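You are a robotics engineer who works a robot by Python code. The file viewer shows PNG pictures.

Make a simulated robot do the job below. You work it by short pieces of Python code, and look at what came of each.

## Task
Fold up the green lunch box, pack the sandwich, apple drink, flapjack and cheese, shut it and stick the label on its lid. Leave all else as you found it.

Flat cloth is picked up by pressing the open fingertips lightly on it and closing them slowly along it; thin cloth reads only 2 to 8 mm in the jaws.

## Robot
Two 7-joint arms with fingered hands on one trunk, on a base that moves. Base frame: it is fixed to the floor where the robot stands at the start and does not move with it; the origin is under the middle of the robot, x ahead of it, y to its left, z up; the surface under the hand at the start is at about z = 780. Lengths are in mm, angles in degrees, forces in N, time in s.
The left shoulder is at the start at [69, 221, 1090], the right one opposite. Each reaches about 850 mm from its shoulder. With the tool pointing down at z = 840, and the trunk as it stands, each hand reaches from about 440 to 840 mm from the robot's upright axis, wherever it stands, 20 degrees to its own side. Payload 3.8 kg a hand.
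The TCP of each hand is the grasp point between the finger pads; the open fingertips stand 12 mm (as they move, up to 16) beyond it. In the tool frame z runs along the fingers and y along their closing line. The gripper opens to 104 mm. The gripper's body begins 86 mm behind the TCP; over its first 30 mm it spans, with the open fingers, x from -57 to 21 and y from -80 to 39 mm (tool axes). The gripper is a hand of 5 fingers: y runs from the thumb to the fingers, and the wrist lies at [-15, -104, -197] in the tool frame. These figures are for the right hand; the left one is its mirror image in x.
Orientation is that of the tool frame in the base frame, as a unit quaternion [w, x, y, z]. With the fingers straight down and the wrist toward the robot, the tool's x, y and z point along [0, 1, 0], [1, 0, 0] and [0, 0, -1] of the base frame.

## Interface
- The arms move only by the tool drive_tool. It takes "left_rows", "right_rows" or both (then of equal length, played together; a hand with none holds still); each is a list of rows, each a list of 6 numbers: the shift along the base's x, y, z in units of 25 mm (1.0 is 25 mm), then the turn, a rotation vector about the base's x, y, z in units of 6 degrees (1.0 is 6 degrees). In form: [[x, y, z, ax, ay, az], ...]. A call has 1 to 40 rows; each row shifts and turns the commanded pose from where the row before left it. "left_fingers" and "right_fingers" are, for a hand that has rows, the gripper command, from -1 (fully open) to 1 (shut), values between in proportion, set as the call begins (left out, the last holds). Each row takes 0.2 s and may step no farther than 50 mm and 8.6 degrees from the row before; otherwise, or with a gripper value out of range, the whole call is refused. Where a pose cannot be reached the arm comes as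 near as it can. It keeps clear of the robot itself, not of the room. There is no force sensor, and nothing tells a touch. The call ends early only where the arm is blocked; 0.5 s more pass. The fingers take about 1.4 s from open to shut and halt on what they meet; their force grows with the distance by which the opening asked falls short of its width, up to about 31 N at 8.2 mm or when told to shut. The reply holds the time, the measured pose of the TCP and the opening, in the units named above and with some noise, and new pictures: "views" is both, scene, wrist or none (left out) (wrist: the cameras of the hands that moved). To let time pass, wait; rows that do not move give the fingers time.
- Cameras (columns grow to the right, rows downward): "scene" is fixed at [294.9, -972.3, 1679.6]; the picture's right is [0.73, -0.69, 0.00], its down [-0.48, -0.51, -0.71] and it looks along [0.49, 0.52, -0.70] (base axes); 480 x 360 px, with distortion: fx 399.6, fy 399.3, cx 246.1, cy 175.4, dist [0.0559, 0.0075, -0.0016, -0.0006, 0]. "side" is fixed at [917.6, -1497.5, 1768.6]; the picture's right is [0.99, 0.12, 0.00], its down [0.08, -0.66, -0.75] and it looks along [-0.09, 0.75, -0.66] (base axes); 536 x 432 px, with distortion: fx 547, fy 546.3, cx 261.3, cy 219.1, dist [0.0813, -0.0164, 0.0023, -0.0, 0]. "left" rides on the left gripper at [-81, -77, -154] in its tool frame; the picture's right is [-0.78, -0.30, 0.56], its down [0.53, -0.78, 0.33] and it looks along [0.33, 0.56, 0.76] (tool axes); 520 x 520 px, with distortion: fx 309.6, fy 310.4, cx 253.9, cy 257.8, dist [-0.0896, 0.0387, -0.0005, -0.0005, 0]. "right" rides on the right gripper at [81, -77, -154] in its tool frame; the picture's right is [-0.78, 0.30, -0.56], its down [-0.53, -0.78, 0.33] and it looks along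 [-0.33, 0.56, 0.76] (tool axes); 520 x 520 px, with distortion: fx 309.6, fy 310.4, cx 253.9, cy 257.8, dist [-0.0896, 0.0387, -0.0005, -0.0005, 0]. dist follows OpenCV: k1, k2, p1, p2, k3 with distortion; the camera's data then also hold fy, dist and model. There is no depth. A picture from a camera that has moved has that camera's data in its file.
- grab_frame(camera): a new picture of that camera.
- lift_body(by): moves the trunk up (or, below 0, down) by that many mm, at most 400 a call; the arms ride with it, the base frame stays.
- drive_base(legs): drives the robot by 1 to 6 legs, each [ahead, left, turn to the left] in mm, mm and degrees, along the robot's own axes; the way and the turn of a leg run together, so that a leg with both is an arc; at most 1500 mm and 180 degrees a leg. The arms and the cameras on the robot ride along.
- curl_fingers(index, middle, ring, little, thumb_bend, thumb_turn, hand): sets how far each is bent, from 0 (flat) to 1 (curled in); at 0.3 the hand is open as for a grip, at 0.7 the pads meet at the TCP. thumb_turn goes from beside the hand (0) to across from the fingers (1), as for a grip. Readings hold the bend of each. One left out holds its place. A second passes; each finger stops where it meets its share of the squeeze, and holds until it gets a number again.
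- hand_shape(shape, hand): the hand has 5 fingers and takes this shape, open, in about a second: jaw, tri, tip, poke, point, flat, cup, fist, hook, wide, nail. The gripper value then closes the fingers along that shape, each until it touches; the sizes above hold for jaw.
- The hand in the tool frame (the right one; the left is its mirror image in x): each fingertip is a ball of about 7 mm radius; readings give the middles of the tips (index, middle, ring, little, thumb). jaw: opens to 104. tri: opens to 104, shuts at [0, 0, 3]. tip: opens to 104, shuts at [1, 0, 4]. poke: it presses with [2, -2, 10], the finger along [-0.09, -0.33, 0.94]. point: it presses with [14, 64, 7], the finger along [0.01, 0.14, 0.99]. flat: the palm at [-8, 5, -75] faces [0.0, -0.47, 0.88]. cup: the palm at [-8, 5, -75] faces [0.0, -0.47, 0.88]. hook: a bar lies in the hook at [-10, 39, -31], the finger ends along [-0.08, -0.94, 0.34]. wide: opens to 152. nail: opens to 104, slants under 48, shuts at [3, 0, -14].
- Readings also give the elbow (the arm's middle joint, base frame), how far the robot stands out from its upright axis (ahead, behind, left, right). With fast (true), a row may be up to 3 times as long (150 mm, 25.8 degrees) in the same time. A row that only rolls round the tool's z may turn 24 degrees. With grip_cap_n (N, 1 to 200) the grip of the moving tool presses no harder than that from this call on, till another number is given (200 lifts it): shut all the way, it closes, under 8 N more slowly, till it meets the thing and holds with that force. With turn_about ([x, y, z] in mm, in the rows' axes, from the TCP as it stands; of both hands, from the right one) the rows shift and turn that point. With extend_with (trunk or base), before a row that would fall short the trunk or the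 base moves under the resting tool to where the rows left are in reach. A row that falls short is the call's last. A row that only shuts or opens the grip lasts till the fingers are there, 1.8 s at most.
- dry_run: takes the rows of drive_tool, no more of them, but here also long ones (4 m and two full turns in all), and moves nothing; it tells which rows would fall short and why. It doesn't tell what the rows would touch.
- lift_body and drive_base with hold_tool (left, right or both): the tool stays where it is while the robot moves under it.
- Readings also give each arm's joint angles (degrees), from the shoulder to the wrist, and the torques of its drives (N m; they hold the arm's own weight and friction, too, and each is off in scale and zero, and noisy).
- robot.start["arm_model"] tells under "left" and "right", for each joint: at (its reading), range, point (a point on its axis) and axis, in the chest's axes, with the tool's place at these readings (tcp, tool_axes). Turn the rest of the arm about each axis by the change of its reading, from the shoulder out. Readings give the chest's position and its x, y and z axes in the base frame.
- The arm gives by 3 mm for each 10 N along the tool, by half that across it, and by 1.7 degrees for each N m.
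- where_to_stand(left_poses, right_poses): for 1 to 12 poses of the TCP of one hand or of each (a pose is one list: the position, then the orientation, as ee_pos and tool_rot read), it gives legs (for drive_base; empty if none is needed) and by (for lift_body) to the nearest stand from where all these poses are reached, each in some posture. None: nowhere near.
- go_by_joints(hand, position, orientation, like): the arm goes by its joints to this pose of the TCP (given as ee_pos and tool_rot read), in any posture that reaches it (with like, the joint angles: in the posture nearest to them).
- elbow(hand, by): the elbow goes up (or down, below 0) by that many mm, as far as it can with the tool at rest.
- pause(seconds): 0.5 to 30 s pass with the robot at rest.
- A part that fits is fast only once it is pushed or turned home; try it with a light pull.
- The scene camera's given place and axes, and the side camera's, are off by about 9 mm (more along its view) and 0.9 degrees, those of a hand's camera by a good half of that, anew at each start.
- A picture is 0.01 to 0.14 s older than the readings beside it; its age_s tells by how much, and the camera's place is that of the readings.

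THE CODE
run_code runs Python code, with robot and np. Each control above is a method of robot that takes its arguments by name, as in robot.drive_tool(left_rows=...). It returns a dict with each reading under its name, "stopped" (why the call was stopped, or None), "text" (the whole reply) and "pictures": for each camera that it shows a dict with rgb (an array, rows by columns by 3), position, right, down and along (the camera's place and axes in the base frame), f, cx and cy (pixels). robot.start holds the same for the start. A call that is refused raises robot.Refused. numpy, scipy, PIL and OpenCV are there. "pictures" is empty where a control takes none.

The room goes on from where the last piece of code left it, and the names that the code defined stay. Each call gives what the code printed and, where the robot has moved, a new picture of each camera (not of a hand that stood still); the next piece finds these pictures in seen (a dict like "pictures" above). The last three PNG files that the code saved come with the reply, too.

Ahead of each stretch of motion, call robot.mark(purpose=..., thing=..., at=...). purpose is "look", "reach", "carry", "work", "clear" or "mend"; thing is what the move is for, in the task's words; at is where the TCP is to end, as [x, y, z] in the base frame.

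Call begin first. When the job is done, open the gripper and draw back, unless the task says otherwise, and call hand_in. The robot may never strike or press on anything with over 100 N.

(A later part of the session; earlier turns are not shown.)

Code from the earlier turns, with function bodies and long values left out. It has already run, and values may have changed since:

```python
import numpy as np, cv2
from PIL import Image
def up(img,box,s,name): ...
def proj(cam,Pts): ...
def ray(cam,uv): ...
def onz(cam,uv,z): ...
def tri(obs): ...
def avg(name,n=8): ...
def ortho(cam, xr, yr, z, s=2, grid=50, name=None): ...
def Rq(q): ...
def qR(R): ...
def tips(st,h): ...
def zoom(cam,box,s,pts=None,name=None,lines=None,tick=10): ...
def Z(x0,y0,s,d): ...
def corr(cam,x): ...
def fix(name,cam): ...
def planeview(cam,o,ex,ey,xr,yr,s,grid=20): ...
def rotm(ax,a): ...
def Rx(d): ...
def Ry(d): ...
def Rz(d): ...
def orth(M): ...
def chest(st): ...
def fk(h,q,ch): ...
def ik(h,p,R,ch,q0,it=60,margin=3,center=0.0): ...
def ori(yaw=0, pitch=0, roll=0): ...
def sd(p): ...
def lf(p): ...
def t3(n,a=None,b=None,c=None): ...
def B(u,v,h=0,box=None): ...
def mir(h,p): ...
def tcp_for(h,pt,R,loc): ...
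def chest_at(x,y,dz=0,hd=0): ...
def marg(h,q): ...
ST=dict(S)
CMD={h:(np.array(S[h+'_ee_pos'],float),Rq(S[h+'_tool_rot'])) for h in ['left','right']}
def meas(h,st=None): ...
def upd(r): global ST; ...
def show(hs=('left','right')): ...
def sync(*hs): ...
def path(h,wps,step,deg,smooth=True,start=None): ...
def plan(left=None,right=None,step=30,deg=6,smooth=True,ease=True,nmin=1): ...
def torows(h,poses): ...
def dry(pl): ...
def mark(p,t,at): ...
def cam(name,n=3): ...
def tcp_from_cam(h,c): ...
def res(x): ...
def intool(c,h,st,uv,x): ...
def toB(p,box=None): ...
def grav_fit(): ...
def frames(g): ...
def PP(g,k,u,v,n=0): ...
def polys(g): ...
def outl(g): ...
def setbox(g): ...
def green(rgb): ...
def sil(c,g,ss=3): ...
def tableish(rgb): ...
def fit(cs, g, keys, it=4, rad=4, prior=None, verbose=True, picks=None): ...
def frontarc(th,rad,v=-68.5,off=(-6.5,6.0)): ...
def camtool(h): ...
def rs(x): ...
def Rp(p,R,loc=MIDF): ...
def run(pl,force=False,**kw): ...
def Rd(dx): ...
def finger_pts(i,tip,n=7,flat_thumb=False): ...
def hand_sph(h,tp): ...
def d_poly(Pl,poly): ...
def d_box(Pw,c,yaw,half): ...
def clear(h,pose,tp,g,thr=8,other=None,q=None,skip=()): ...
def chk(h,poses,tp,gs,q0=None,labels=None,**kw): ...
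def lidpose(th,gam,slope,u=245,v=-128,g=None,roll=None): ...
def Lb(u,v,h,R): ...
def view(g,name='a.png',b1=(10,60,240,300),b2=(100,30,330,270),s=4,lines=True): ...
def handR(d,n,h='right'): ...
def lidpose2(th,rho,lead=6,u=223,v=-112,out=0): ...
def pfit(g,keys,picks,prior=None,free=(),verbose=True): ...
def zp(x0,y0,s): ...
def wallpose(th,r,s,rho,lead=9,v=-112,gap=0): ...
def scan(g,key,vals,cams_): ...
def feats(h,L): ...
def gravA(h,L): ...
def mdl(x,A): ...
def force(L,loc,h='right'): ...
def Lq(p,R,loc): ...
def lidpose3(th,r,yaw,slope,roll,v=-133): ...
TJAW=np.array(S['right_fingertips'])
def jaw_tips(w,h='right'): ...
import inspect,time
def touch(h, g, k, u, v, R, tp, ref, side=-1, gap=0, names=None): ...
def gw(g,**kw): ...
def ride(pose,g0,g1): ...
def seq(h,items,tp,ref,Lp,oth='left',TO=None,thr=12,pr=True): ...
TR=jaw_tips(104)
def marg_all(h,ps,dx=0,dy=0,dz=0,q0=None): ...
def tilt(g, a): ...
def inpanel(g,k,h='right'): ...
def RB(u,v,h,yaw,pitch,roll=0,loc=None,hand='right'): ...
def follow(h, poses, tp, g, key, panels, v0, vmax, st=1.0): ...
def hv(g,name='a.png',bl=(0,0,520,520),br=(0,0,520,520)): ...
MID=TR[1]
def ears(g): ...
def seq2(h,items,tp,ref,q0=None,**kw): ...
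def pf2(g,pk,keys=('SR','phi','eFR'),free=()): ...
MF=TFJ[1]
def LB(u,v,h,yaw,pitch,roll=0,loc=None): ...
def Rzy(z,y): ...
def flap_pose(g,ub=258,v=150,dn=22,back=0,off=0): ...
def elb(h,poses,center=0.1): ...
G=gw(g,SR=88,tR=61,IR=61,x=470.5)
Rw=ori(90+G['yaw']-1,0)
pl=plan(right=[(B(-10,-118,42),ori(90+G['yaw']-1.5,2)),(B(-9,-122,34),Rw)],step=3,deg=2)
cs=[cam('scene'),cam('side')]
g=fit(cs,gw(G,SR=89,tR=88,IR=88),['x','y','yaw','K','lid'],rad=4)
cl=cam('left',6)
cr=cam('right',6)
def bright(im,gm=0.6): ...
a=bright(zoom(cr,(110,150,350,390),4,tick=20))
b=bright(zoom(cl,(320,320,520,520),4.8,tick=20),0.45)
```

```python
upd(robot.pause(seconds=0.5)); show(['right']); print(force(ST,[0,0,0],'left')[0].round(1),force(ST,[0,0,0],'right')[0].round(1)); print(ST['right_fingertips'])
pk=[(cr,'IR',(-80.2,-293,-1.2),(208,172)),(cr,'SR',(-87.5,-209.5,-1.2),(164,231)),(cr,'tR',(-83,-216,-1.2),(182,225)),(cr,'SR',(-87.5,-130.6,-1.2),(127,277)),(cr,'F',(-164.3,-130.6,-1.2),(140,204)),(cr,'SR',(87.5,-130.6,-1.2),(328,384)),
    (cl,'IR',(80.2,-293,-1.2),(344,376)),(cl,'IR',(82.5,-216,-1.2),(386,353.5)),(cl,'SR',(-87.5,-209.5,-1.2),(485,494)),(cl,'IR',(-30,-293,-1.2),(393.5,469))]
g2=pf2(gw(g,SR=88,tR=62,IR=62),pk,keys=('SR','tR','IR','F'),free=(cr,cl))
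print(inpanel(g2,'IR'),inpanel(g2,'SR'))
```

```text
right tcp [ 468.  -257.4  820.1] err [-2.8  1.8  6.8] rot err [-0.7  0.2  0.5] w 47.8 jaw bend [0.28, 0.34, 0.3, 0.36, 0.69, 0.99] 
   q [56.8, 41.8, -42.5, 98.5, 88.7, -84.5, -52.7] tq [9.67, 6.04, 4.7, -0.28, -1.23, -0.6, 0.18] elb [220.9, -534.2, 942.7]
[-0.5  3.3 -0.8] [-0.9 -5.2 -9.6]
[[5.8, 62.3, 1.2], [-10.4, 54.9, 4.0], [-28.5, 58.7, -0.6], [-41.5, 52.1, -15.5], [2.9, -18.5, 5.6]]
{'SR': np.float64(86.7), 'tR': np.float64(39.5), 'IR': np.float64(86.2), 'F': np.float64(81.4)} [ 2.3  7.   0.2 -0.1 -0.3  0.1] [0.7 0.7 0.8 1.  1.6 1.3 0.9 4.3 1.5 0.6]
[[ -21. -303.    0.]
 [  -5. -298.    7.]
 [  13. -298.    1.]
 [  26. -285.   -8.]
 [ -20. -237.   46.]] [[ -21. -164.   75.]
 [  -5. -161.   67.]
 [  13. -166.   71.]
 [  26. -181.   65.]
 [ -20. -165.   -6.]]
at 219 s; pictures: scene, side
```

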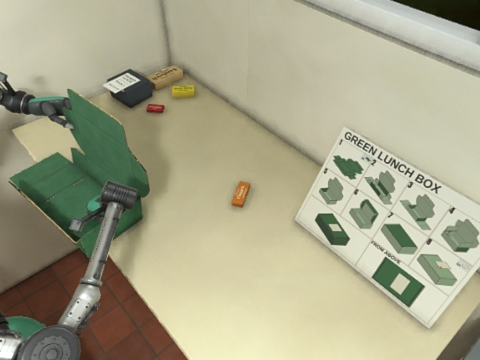

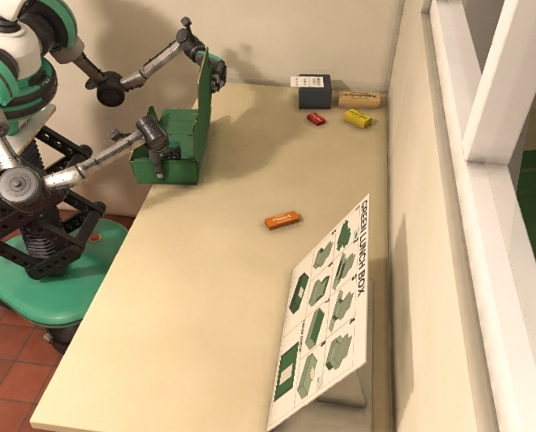

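```python
mark('mend','green lunch box',CMD['right'][0])
r=upd(robot.curl_fingers(index=0.22,middle=0.22,ring=0.22,little=0.62,hand='right'))
show(['right']); print(force(ST,[0,0,0],'left')[0].round(1),force(ST,[0,0,0],'right')[0].round(1)); print(np.array([toB(t) for t in tips(ST,'right')]).round(0))
time.sleep(1.2)
cs=[cam('scene'),cam('side')]; cl=cam('left'); cr=cam('right')
a=bright(zoom(cr,(110,150,350,390),4,tick=20)); b=bright(zoom(cl,(320,320,520,520),4.8,tick=20),0.45)
Image.fromarray(np.hstack([a,b[:960]])).save('a.png')
```

```text
right tcp [ 469.  -256.8  816.3] err [-1.8  2.4  3. ] rot err [ 0.7 -0.4  0.9] w 65.2 fingers bend [0.14, 0.21, 0.21, 0.31, 0.88, 0.77] 
   q [55.6, 42.2, -41.8, 98.7, 89.3, -83.2, -54.3] tq [12.09, 5.56, 7.11, 1.32, -0.64, -0.46, 0.63] elb [223.1, -537.9, 940.3]
[-0.2  1.9 -1.2] [-4.1 -5.8 -0.9]
[[ -18.  -41.   46.]
 [   0.  -45.   37.]
 [  18.  -47.   43.]
 [  31.  -64.   57.]
 [ -24. -120.   35.]]
at 220 s; pictures: scene, right, side, a.png
```

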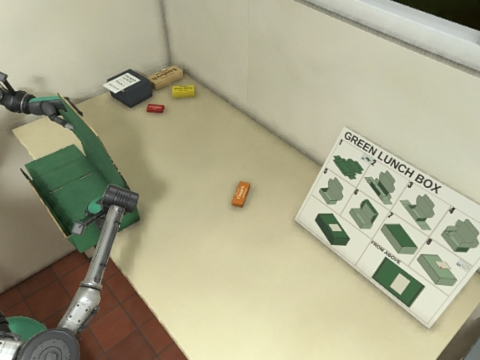

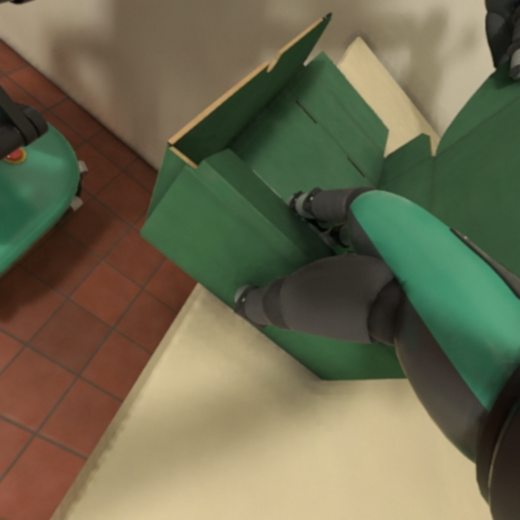

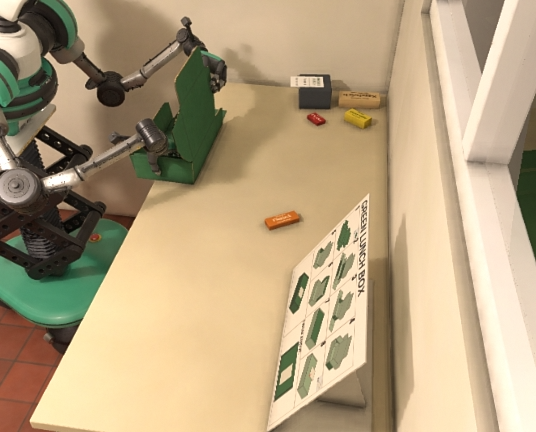

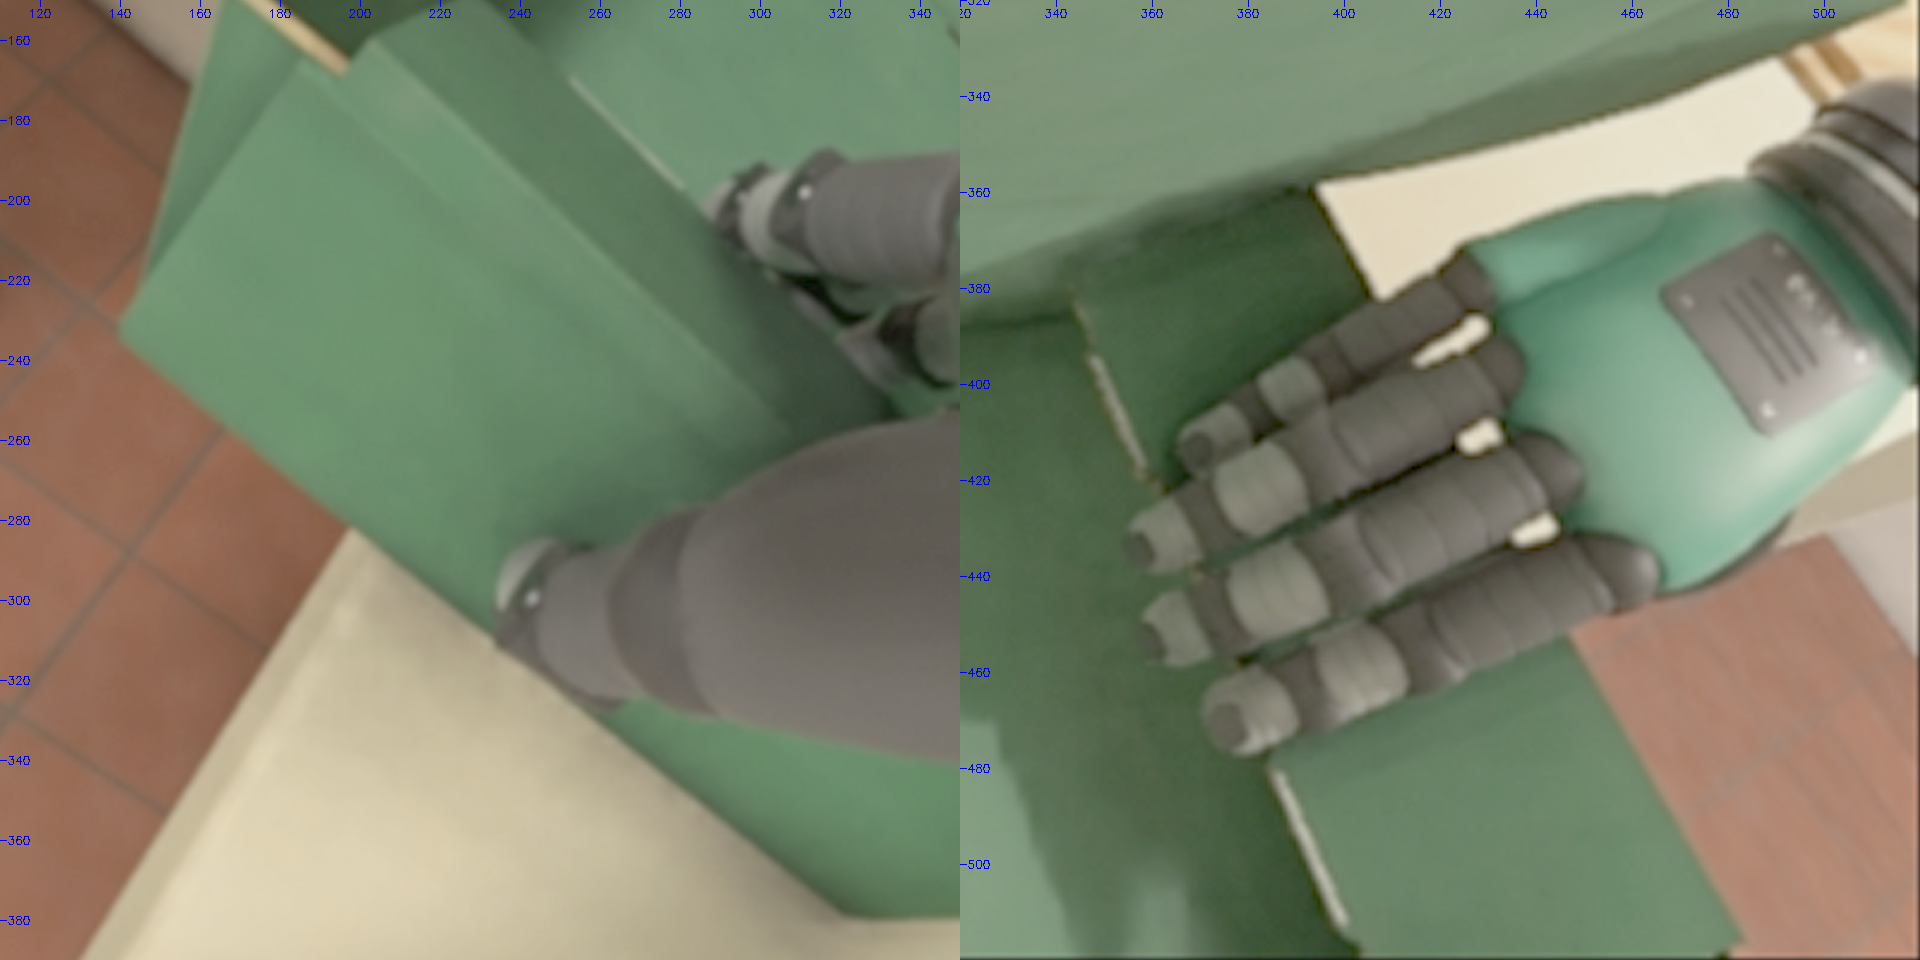

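```python
best=None
for yw in (-8,-4,0):
  for dx in (-10,0,10,20):
    for k in (88,94):
      for ld in (8,18):
        gg=gw(g,yaw=yw,x=474+dx,y=-122,K=k,lid=ld,SR=90,tR=62,IR=62,F=82); sc=0
        for c in cs:
            sl=sil(c,gg,1); A=c['rgb'].astype(float); gr=((A[...,1]-A[...,0])>8)&(A[...,1]<150); tb=tableish(c['rgb']); sc+=(sl*gr).sum()-(sl*tb).sum()
        if best is None or sc>best[0]: best=(sc,gg)
g=best[1]
for i in range(3): g=fit(cs,g,['x','y','yaw','K','lid'],rad=5)
hv(g); view(g,'b.png'); print(inpanel(g,'IR'),inpanel(g,'base'),inpanel(g,'lid','left'))
```

```text
377 edge pts, med 0.25 {'x': 482.6, 'y': -122.7, 'yaw': -3.4, 'K': 91.2, 'lid': 6.6}
377 edge pts, med 0.25 {'x': 482.6, 'y': -122.8, 'yaw': -3.4, 'K': 91.2, 'lid': 6.5}
377 edge pts, med 0.26 {'x': 482.6, 'y': -122.8, 'yaw': -3.3, 'K': 91.3, 'lid': 6.5}
[[ -23. -292.   -7.]
 [  -5. -296.    2.]
 [  13. -293.   -3.]
 [  28. -273.   -7.]
 [ -19. -233.   47.]] [[ -23.  -58.   45.]
 [  -5.  -59.   36.]
 [  13.  -59.   41.]
 [  28.  -74.   56.]
 [ -19. -137.   34.]] [[267. 147.  -2.]
 [251. 154.  -1.]
 [237. 162.   0.]
 [228. 180.   4.]
 [264. 149.  12.]]
at 220 s; pictures: a.png, b.png
```

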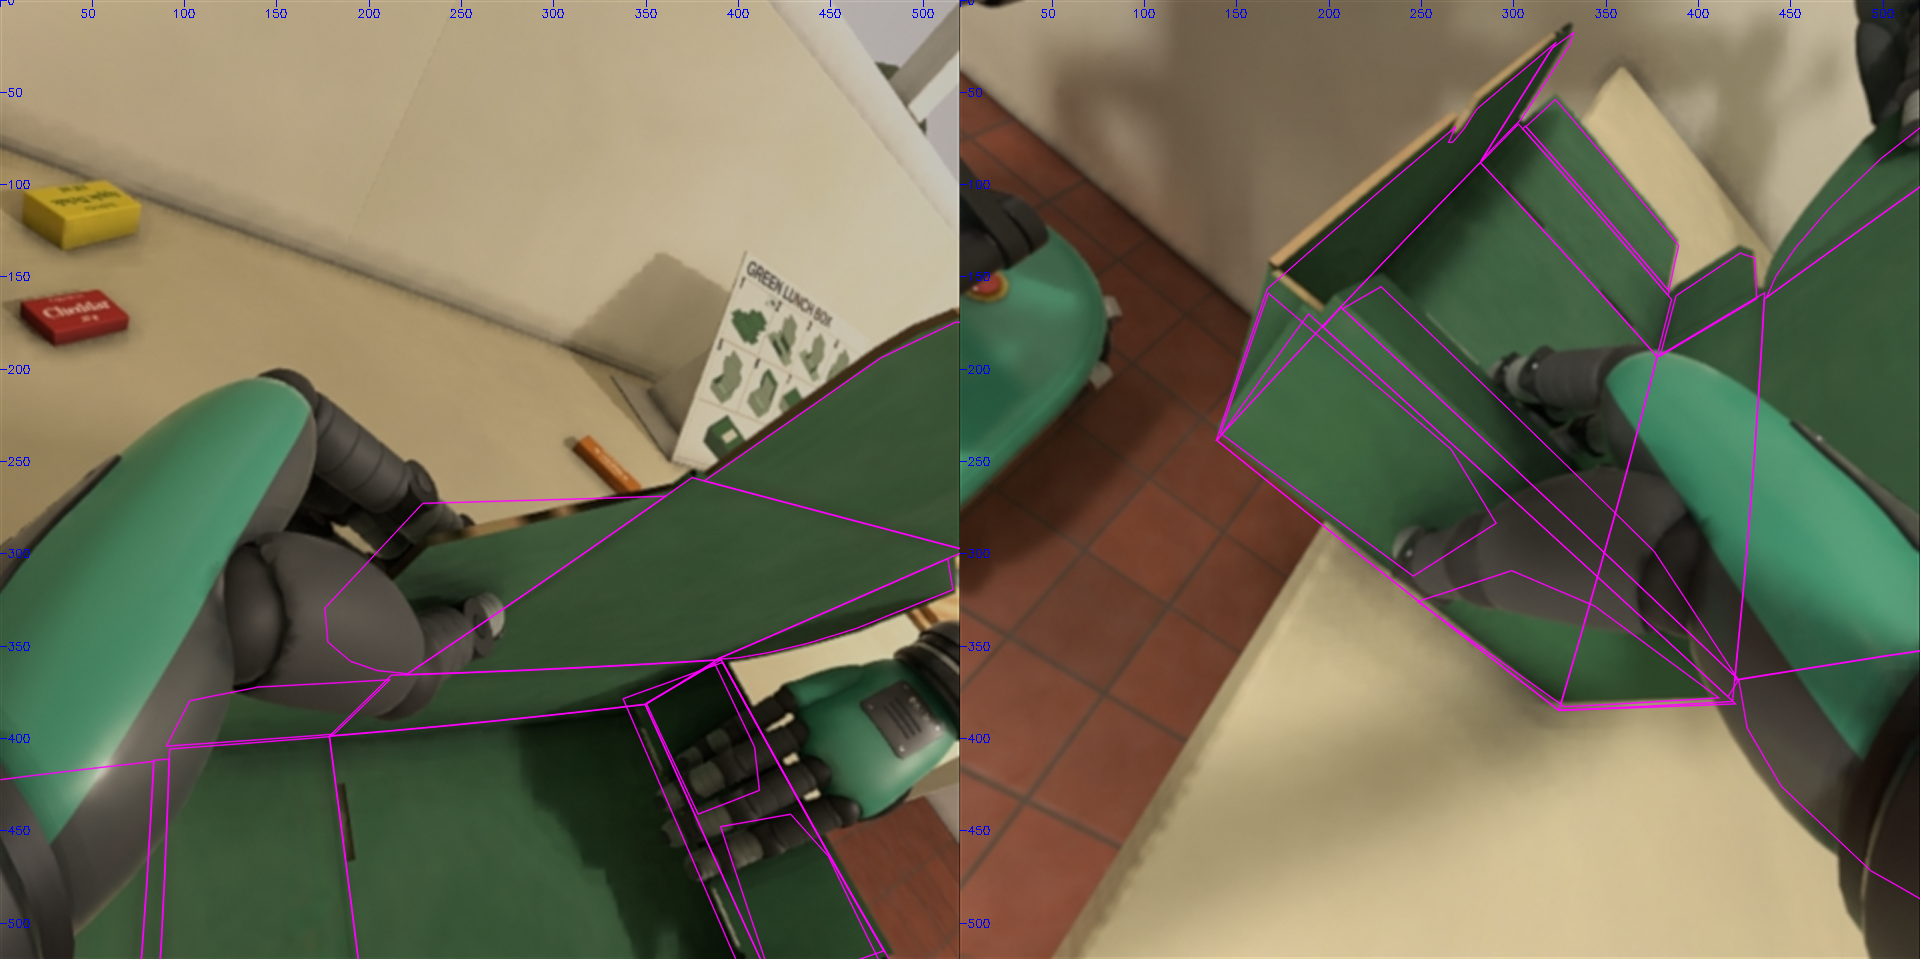

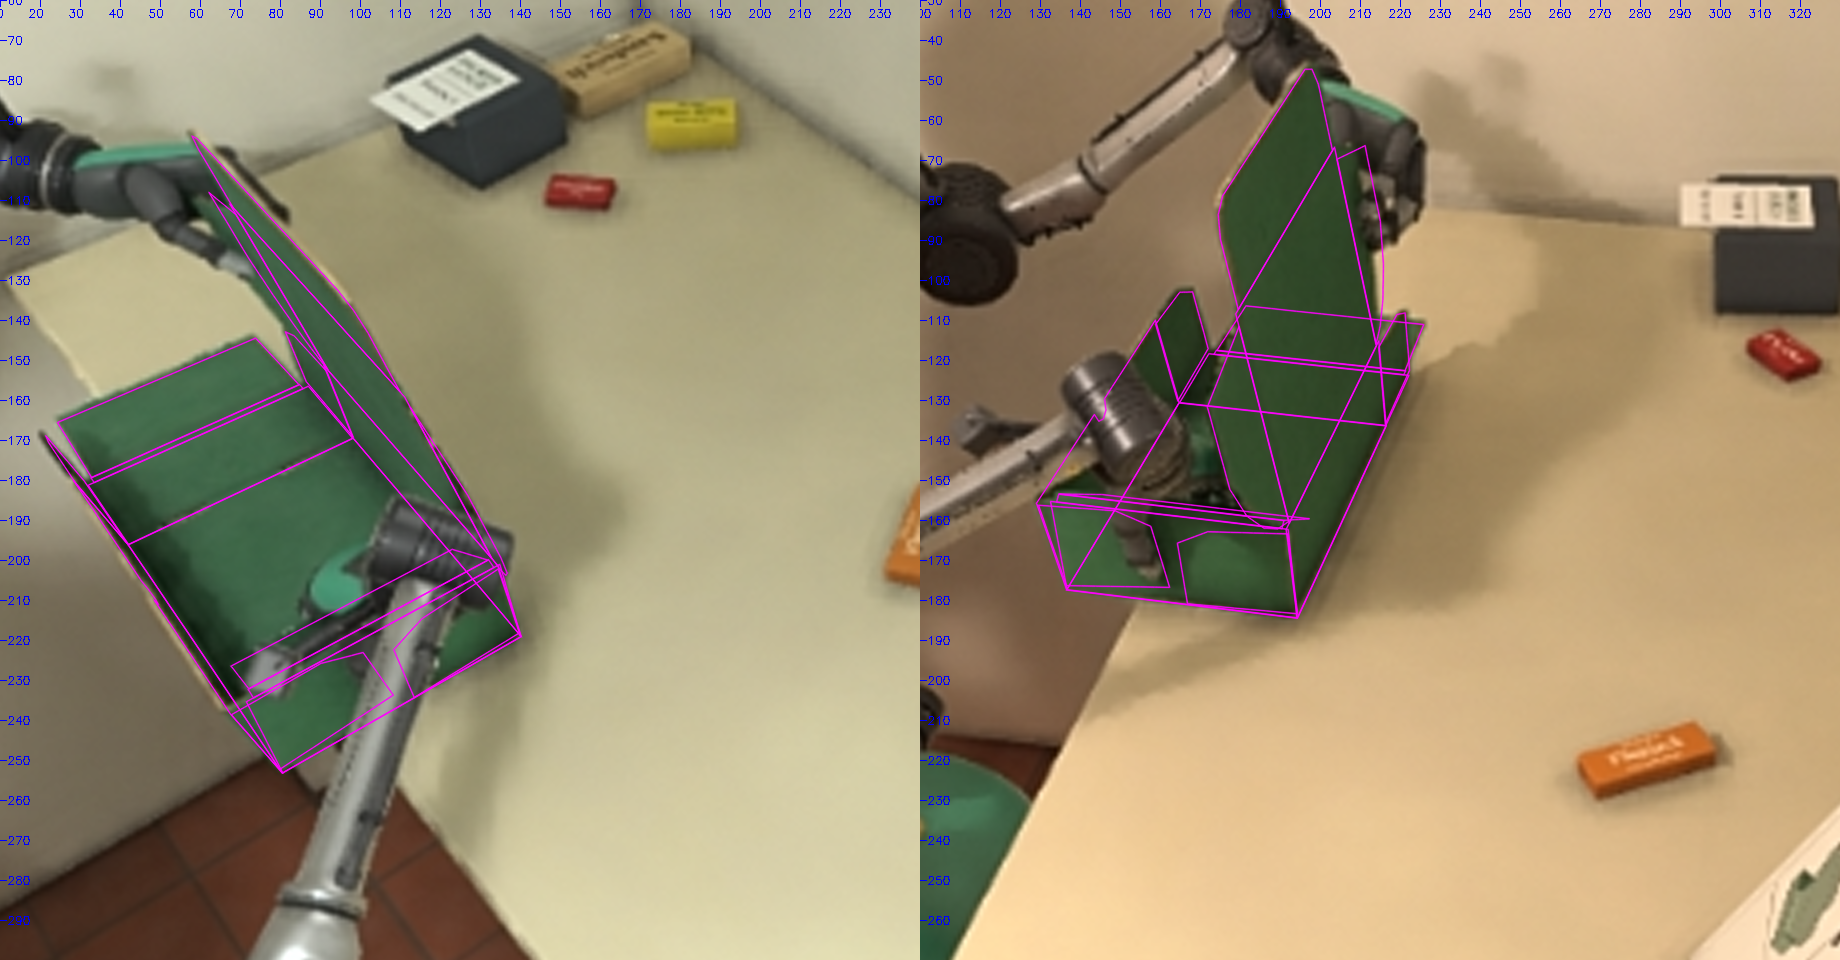

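```python
cr=cam('right',8)
Image.fromarray(bright(zoom(cr,(150,115,250,205),12,tick=5),0.7)).save('a.png')
```

```text
at 220 s; pictures: a.png
```

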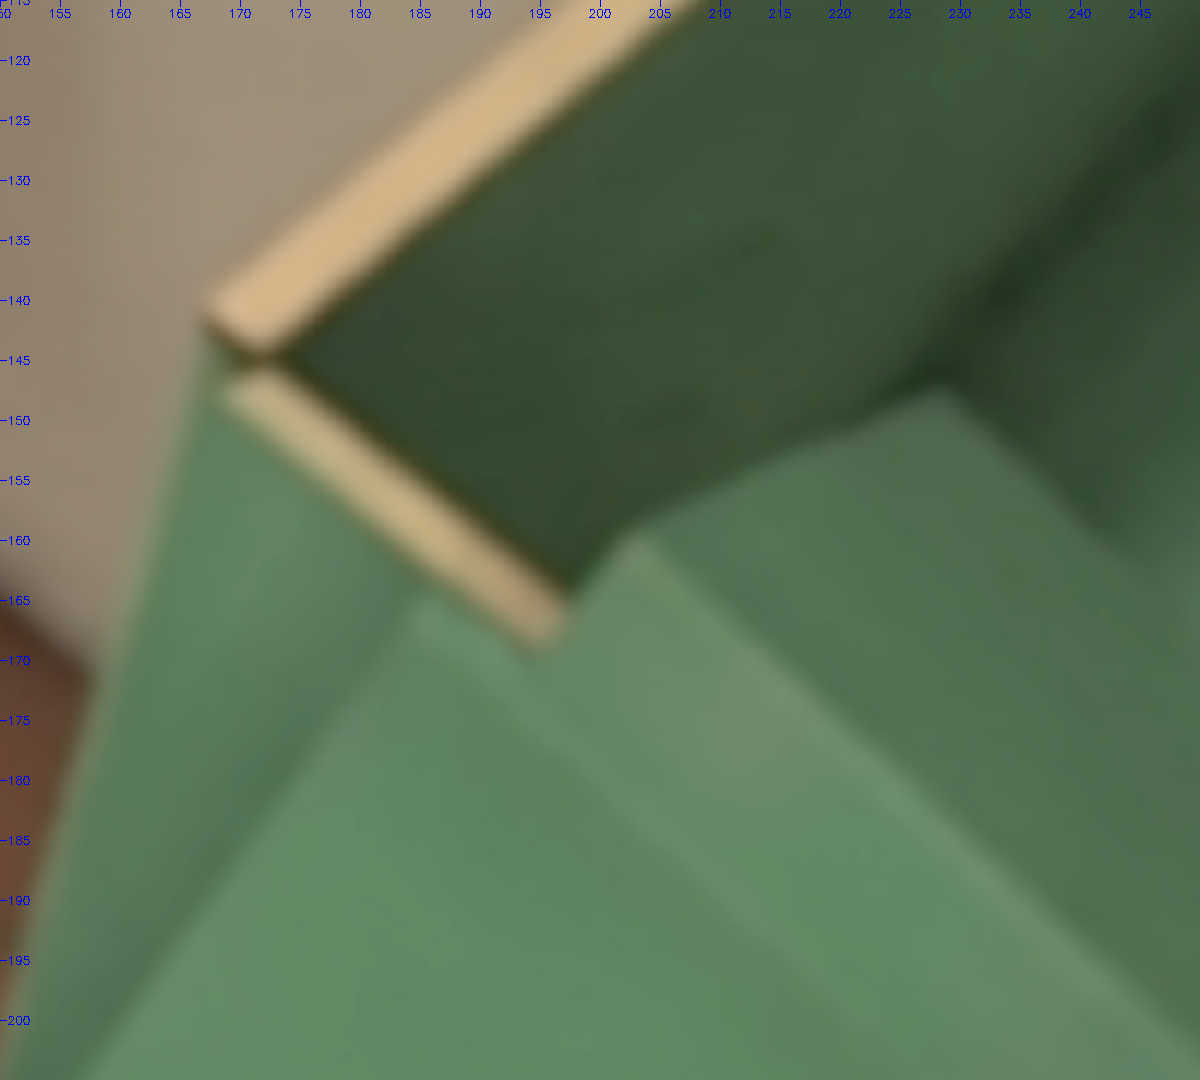

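```python
def slope(g,k,a,b,c=None):
    q=proj(c or cr,np.array([PP(g,k,*a),PP(g,k,*b)])); return np.degrees(np.arctan2(*(q[1]-q[0])[::-1])).round(1),q.round(0).tolist()
pk=[(cr,'IR',(-80.2,-293,-1.2),(228.7,147)),(cr,'SR',(-87.5,-209.5,-1.2),(184,167)),(cr,'tR',(-83,-216,-1.2),(203,159.3)),(cr,'SR',(-87.5,-130.6,-1.2),(140,232)),(cr,'F',(-164.3,-130.6,-1.2),(167,141)),(cr,'SR',(87.5,-130.6,-1.2),(323,379)),(cr,'eFL',(-145.2,211.5,-1.2),(331,13)),(cr,'IL',(-80.2,293,1.2),(324,52)),(cr,'eKL',(145.8,211.5,1.2),(422,133)),
    (cl,'IR',(80.2,-293,-1.2),(344,381)),(cl,'SR',(-87.5,-209.5,-1.2),(483,516)),(cl,'IR',(-30,-293,-1.2),(385,479))]
g2=pf2(gw(g,SR=90,tR=62,IR=62),pk,keys=('SR','tR','IR','F'),free=(cr,cl))
print('crease',slope(g2,'IR',(-82.5,-216,-1.2),(-50,-216,-1.2)),'observed',np.degrees(np.arctan2(44.2,47)))
for e in (88,92,96,100,104): print(e,slope(gw(g2,eFR=e),'eFR',(-161.5,-129,0),(-160,-154,0)))
print('observed ear',np.degrees(np.arctan2(19.7,25.3)),np.degrees(np.arctan2(21.5,26)))
for e in (90,94,98):
    gg=gw(g2,eFR=e); Rk,tk=frames(gg)['IR']; c_=PP(gg,'eFR',-158,-187.5,1.2); print(e,(Rk.T@(c_-tk)).round(1),(frames(gg)['base'][0].T@(c_-frames(gg)['base'][1])).round(1))
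```

```text
{'SR': np.float64(86.3), 'tR': np.float64(51.8), 'IR': np.float64(74.7), 'F': np.float64(81.7)} [-1.2  5.1 -0.1  0.  -0.4 -0.2] [0.6 0.8 0.4 0.4 1.1 1.3 4.  1.5 0.5 3.1 1.7 1.5]
crease (np.float64(42.5), [[203.0, 171.0], [258.0, 222.0]]) observed 43.24147143956089
88 (np.float64(40.2), [[166.0, 158.0], [210.0, 195.0]])
92 (np.float64(37.4), [[166.0, 158.0], [212.0, 193.0]])
96 (np.float64(34.5), [[166.0, 158.0], [213.0, 191.0]])
100 (np.float64(31.7), [[166.0, 158.0], [215.0, 188.0]])
104 (np.float64(29.0), [[166.0, 158.0], [216.0, 186.0]])
observed ear 37.90632707221289 39.58813084768297
90 [ -40.1 -221.3    2.7] [ -40.1 -127.8   77.9]
94 [ -40.3 -224.8    0.5] [ -40.3 -123.7   77.9]
98 [ -40.8 -228.2   -1.6] [ -40.8 -119.7   77.8]
at 220 s; pictures: none, as the robot has not moved
```

```python
G=gw(g,SR=87,tR=55,IR=70,F=81.5,eFR=91,eKR=90,dL=15); setbox(G); sync('right'); print(toB(CMD['right'][0]).round(0))
Rw=ori(90+G['yaw'],4); pc=CMD['right'][0]; c0=toB(pc)
wp=[(pc+[0,0,3],CMD['right'][1]),(pc+[0,0,8],CMD['right'][1]),(B(-15,c0[1]+2,70),Rw),(B(-15,c0[1]-4,125),Rw),(B(-15,-142,156),Rw)]
pl=plan(right=wp,step=22,deg=5); pl['right']=[CMD['right']]*2+pl['right']
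chk('right',pl['right'][3:],TR,gw(G,SR=68,tR=35,IR=40),thr=22,other=('left',meas('left'),jaw_tips(3,'left')))
```

```text
[  -6. -135.   37.]
0 ok m35(j6) IR/mid1:-9
1 ok m37(j6) IR/lit4:-4
2 ok m36(j6) dR/palm:22 IR/lit7:6
3 ok m35(j6) dR/palm:19 IR/idx8:9
4 ok m34(j6) dR/palm:20 IR/mid8:15
5 ok m34(j6) lid/palm:21 dR/palm:20
at 220 s; pictures: none, as the robot has not moved
```

```python
mark('mend','green lunch box',wp[-1][0]); run(pl,right_fingers=-1)
show(['right','left']); print(force(ST,[0,0,0],'left')[0].round(1),force(ST,[0,0,0],'right')[0].round(1))
cs=[cam('scene'),cam('side')]; cl=cam('left'); cr=cam('right')
g=gw(G,SR=68,tR=35,IR=40,eFR=80,eKR=78)
for i in range(2): g=fit(cs,g,['x','y','yaw','K','lid'],rad=5)
hv(g); view(g,'b.png')
```

```text
right tcp [ 458.3 -267.4  932.6] err [-1.  -3.7 -2.7] rot err [-0.8  0.8 -1.3] w 103.8 jaw bend [0.3, 0.3, 0.3, 0.32, 0.3, 0.97] 
   q [63.2, 46.2, -35.1, 105.9, 96.1, -88.1, -37.0] tq [13.46, 2.99, 7.53, 2.43, 0.54, 0.69, 0.03] elb [227.7, -556.3, 974.7]
left tcp [562.6  25.4 953.8] err [-0.3 -1.3 -1.1] rot err [-0.1 -0.  -0.1] w 1.3 jaw bend [0.69, 0.71, 0.71, 0.72, 0.68, 1.0] 
   q [33.3, 13.9, 11.4, 103.3, 68.3, -76.8, 30.0] tq [13.01, 2.66, 1.69, 6.27, 0.87, 0.85, -0.04] elb [179.0, 160.8, 837.8]
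[-0.3  0.5  0.4] [-0.1  0.  -0.4]
536 edge pts, med 0.55 {'x': 478.9, 'y': -141.3, 'yaw': 8.2, 'K': 81.2, 'lid': 4.8}
535 edge pts, med 0.51 {'x': 478.9, 'y': -141.4, 'yaw': 8.1, 'K': 81.3, 'lid': 4.8}
at 224 s; pictures: scene, right, side, a.png, b.png
```

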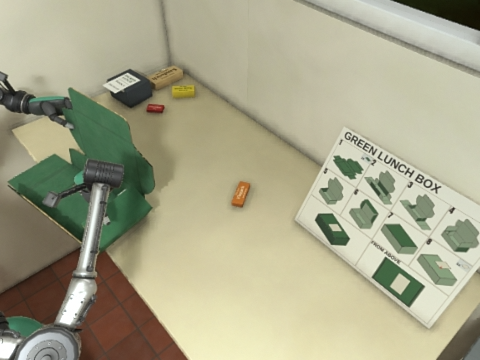

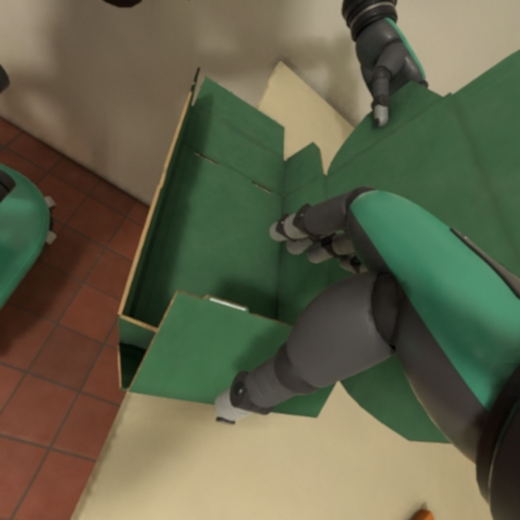

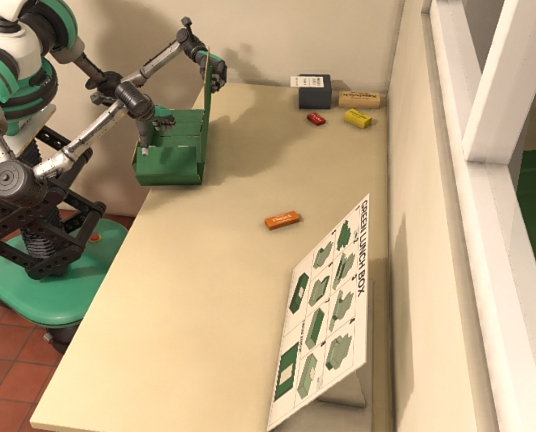

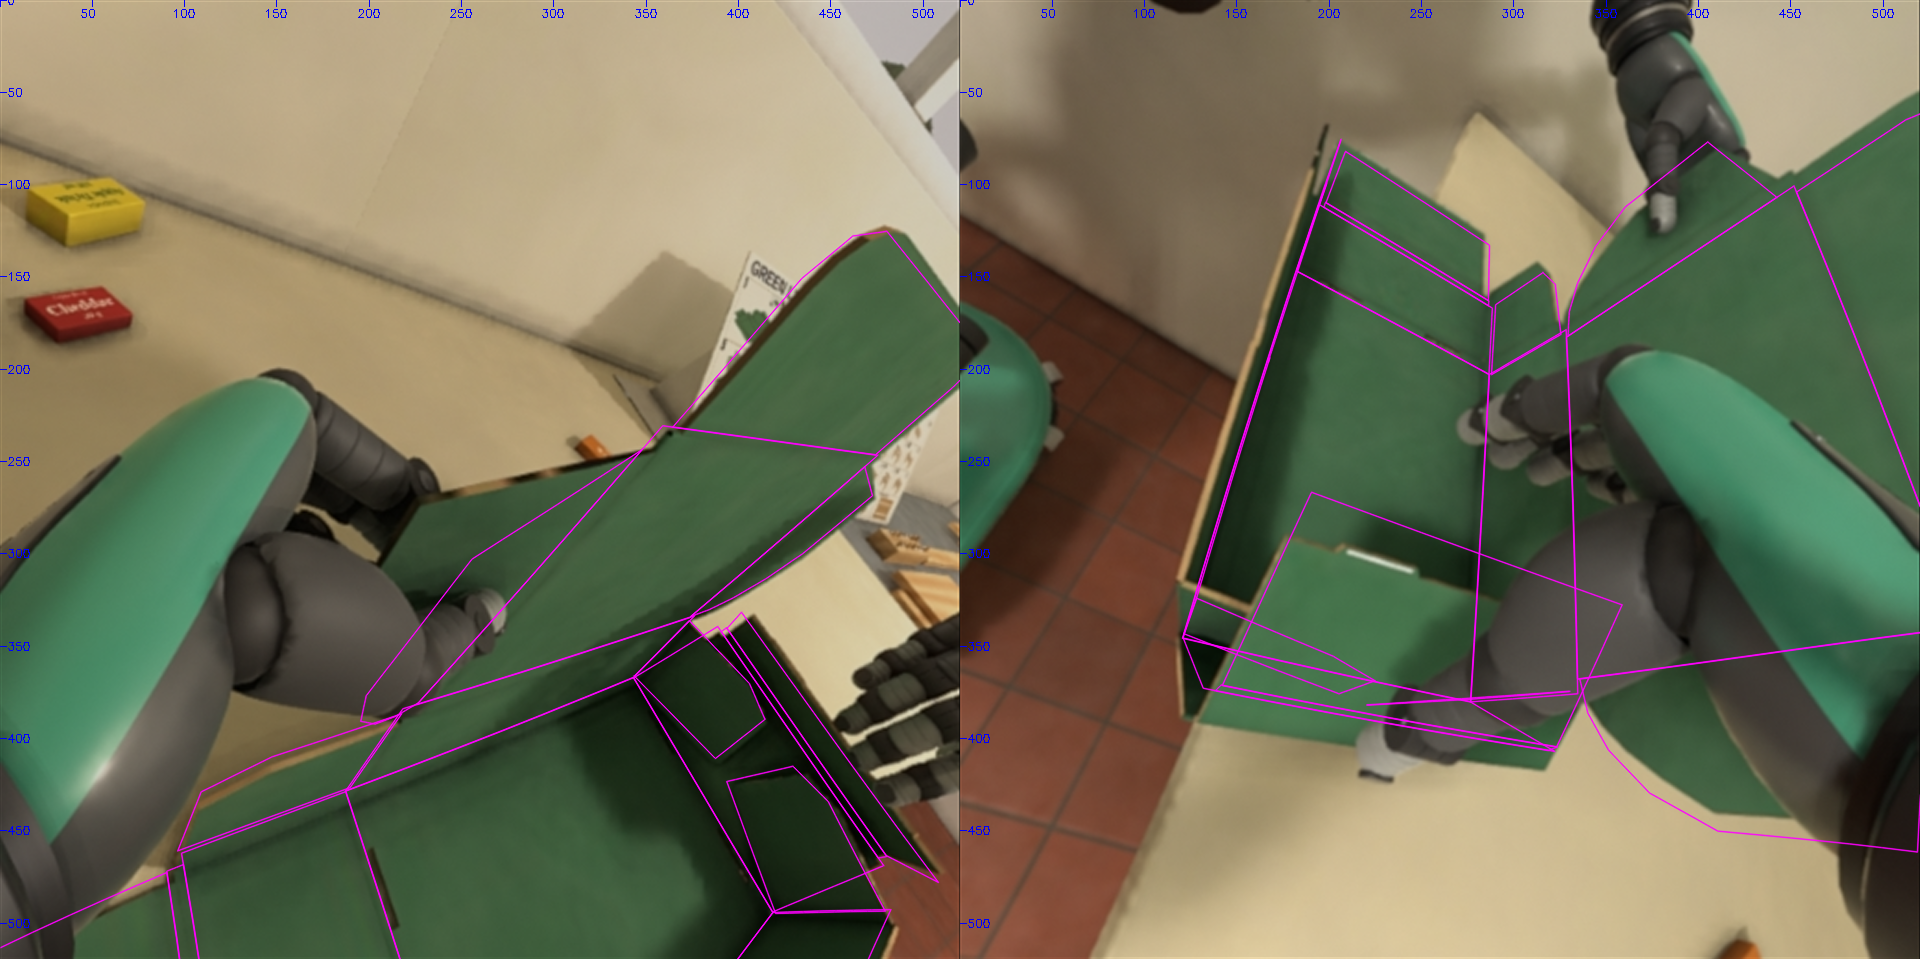

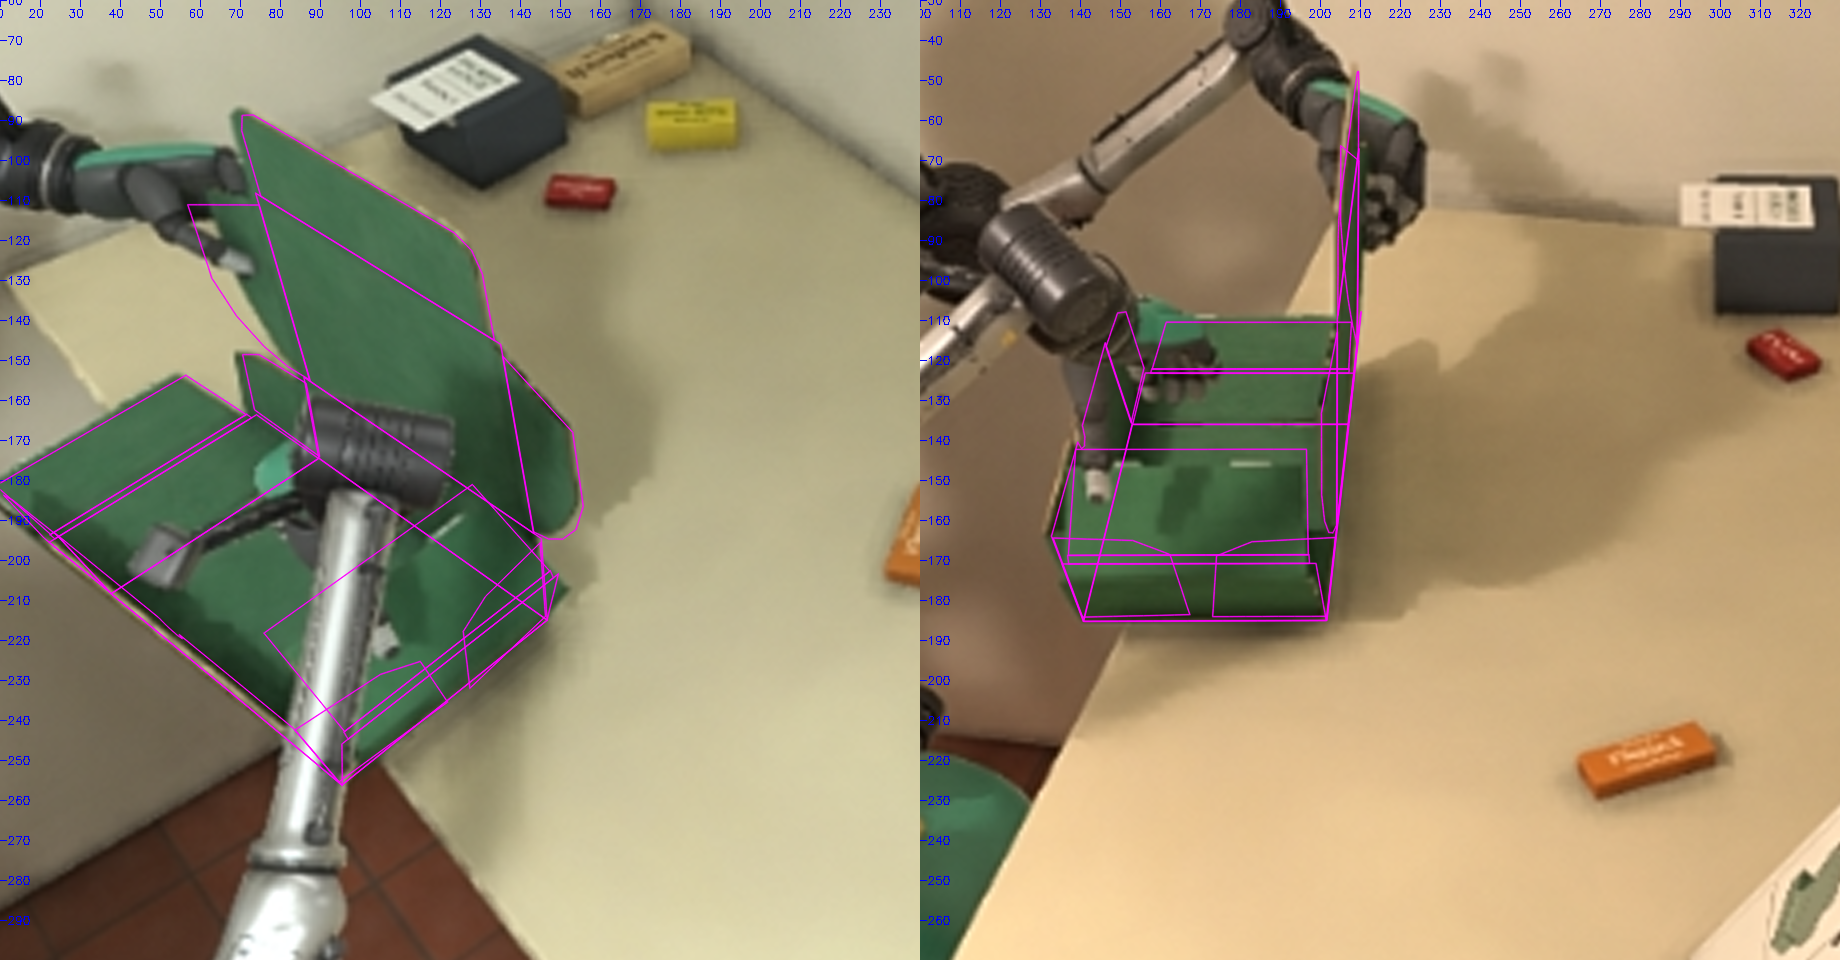

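```python
g=gw(g,dL=-3,SR=58,tR=34,IR=38)
g=fit(cs,g,['x','y','yaw','K','lid','dL'],rad=4)
pk=[(cr,'IR',(-80.2,-293,-1.2),(177,292)),(cr,'SR',(-87.5,-209.5,-1.2),(122,390)),(cr,'F',(-164.3,-130.6,-1.2),(118,315)),(cr,'SR',(87.5,-209.5,-1.2),(317,417)),(cr,'eFL',(-145.2,211.5,-1.2),(198,68)),(cr,'IL',(-80.2,293,1.2),(205,77)),(cr,'eKL',(145.8,211.5,1.2),(313,142)),(cr,'IL',(80.2,293,1.2),(284,127)),
  (cs[1],'IR',(80.2,-293,-1.2),(196,146)),(cs[0],'SR',(87.5,-209.5,-1.2),(152,207.5))]
g=pf2(g,pk,keys=('SR','phi','F'),free=(cr,)); G=g; setbox(G)
view(G,'b.png'); print([toB(PP(G,'IR',0,-v,-9)).round(0) for v in (216,276,293)], toB(CMD['right'][0]).round(0))
```

```text
537 edge pts, med 0.48 {'x': 478.7, 'y': -141.0, 'yaw': 8.2, 'K': 81.3, 'lid': 4.7, 'dL': -0.4}
{'SR': np.float64(56.7), 'phi': np.float64(76.2), 'F': np.float64(78.1)} [1.2 5.  0.5] [3.7 1.2 0.8 1.7 2.5 1.9 1.1 1.9 0.4 2.7]
[array([   0., -180.,   80.]), array([  -0., -139.,  124.]), array([  -0., -127.,  136.])] [ -37. -119.  156.]
at 224 s; pictures: b.png
```

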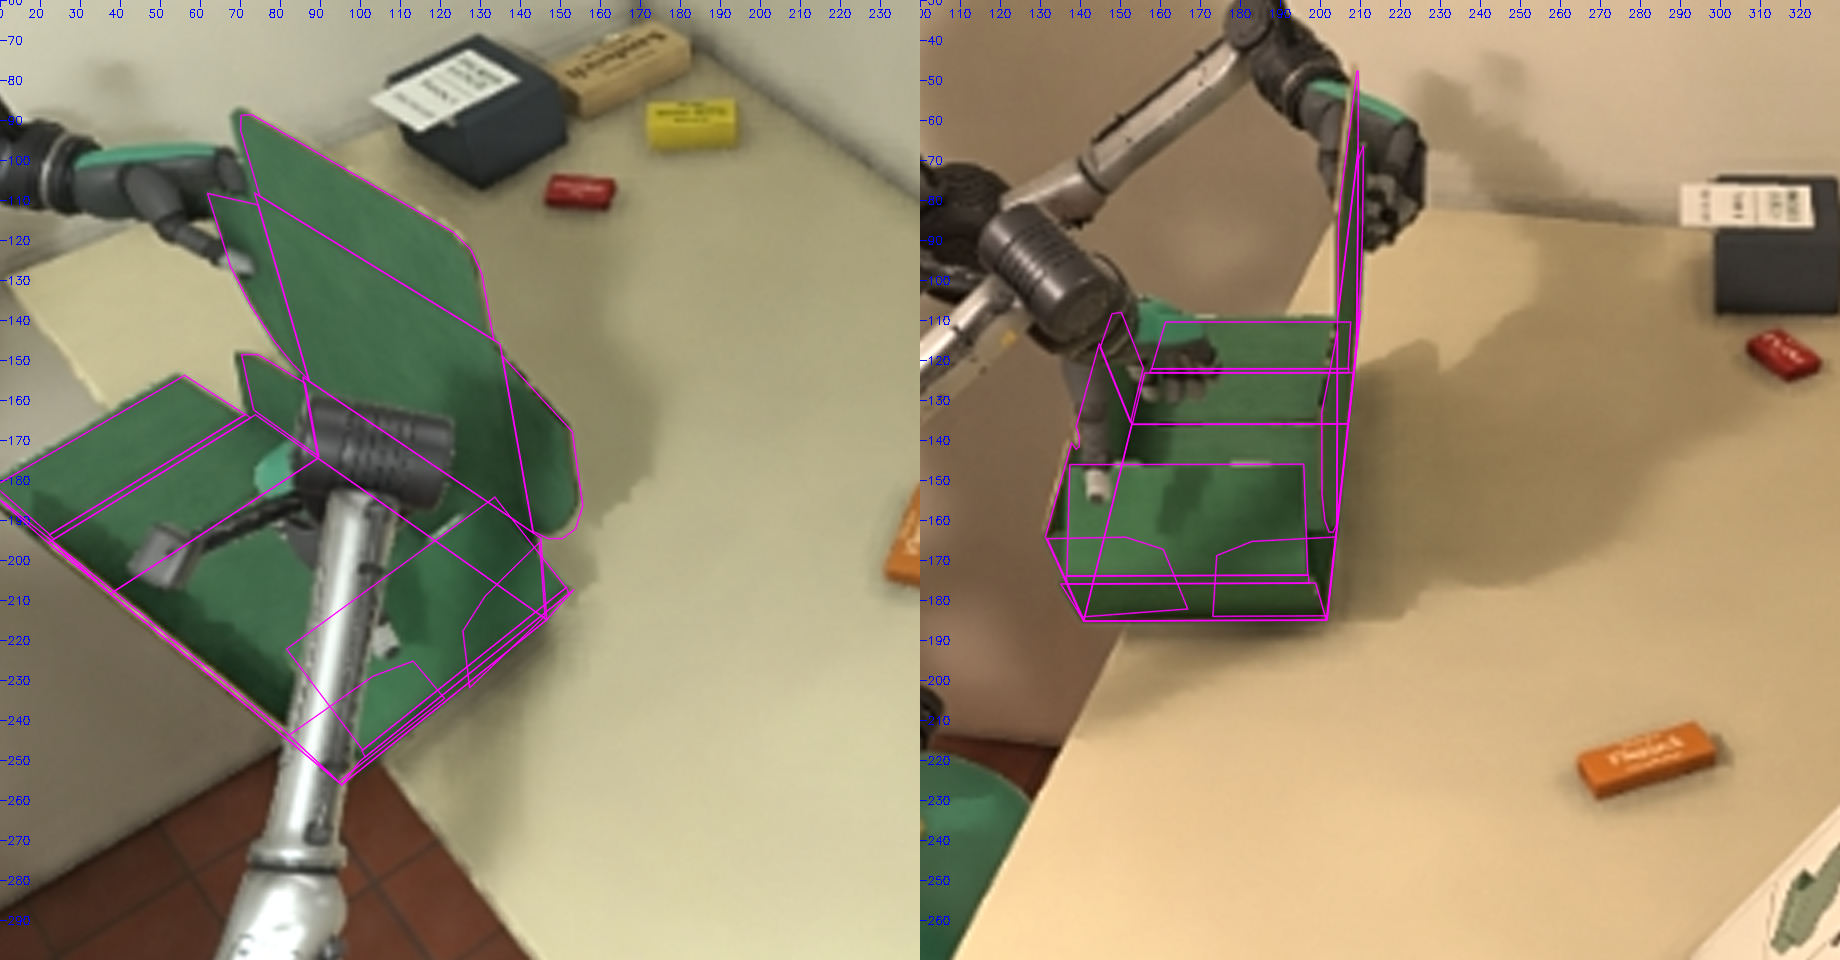

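```python
T78=jaw_tips(78); T78[:4,2]=TJAW[:4,2]+1; M78=T78[1]; print(T78.round(0))
wp=[RB(-14,-110,160,88,10,loc=M78),RB(-8,-148,146,90,18,loc=M78),RB(-4,-138,127,90,20,loc=M78),RB(-4,-113,121,90,18,loc=M78),RB(-4,-91,111,90,13,loc=M78),RB(-4,-77,89,90,7,loc=M78)]
gs=[G,G,G,gw(G,SR=70,tR=37,IR=38,K=85),gw(G,SR=80,tR=40,IR=40,K=85),gw(G,SR=85,tR=49,IR=50,K=85)]
chk('right',wp,T78,gs,thr=20)
for (p,R),g_ in zip(wp,gs):
    Rk,tk=frames(g_)['IR']; print(((p+T78@R.T-tk)@Rk).round(0).tolist())
pl=plan(right=wp,left=[(CMD['left'][0]+[-12,-2,0],CMD['left'][1])],step=20,deg=6); print(len(pl['right']), [clear('right',p,T78,G,thr=8) for p in pl['right'][:8]]); dry(pl)
```

```text
[[  6.  45.   4.]
 [-11.  46.   5.]
 [-27.  46.   2.]
 [-43.  45. -18.]
 [  0. -46.   5.]]
0 ok m24(j6) 
1 ok m23(j6) 
2 ok m25(j6) IR/mid8:2
3 ok m28(j6) IR/mid8:-1
4 ok m30(j6) IR/mid8:-1
5 ok m32(j6) eFR/th8:17 IR/mid8:-0
[[-30.0, -323.0, -13.0], [-14.0, -322.0, -12.0], [3.0, -324.0, -15.0], [18.0, -335.0, -32.0], [-28.0, -249.0, -68.0]]
[[-24.0, -286.0, -32.0], [-8.0, -286.0, -31.0], [9.0, -288.0, -33.0], [24.0, -297.0, -51.0], [-19.0, -206.0, -75.0]]
[[-20.0, -279.0, -11.0], [-4.0, -279.0, -10.0], [13.0, -281.0, -13.0], [28.0, -289.0, -31.0], [-15.0, -197.0, -52.0]]
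[[-20.0, -273.0, -9.0], [-4.0, -273.0, -8.0], [13.0, -275.0, -10.0], [28.0, -279.0, -30.0], [-15.0, -185.0, -35.0]]
[[-20.0, -272.0, -9.0], [-4.0, -272.0, -7.0], [13.0, -273.0, -10.0], [28.0, -274.0, -30.0], [-15.0, -181.0, -19.0]]
[[-20.0, -271.0, -9.0], [-4.0, -272.0, -8.0], [13.0, -271.0, -11.0], [28.0, -266.0, -31.0], [-15.0, -181.0, 9.0]]
10 ['', '', '', '', '', 'IR/mid8:1', 'IR/idx7:-4', '']
dry: every row is in reach
left fingertips at the last pose, as now bent (base frame): [[557.0, 16.0, 959.0], [559.0, 25.0, 944.0], [556.0, 33.0, 928.0], [555.0, 50.0, 920.0], [544.0, 21.0, 955.0]]
right fingertips at the last pose, as now bent (base frame): [[470.0, -211.0, 869.0], [487.0, -208.0, 868.0], [503.0, -206.0, 871.0], [519.0, -210.0, 889.0], [490.0, -327.0, 857.0]]
at 224 s; pictures: scene, side
```

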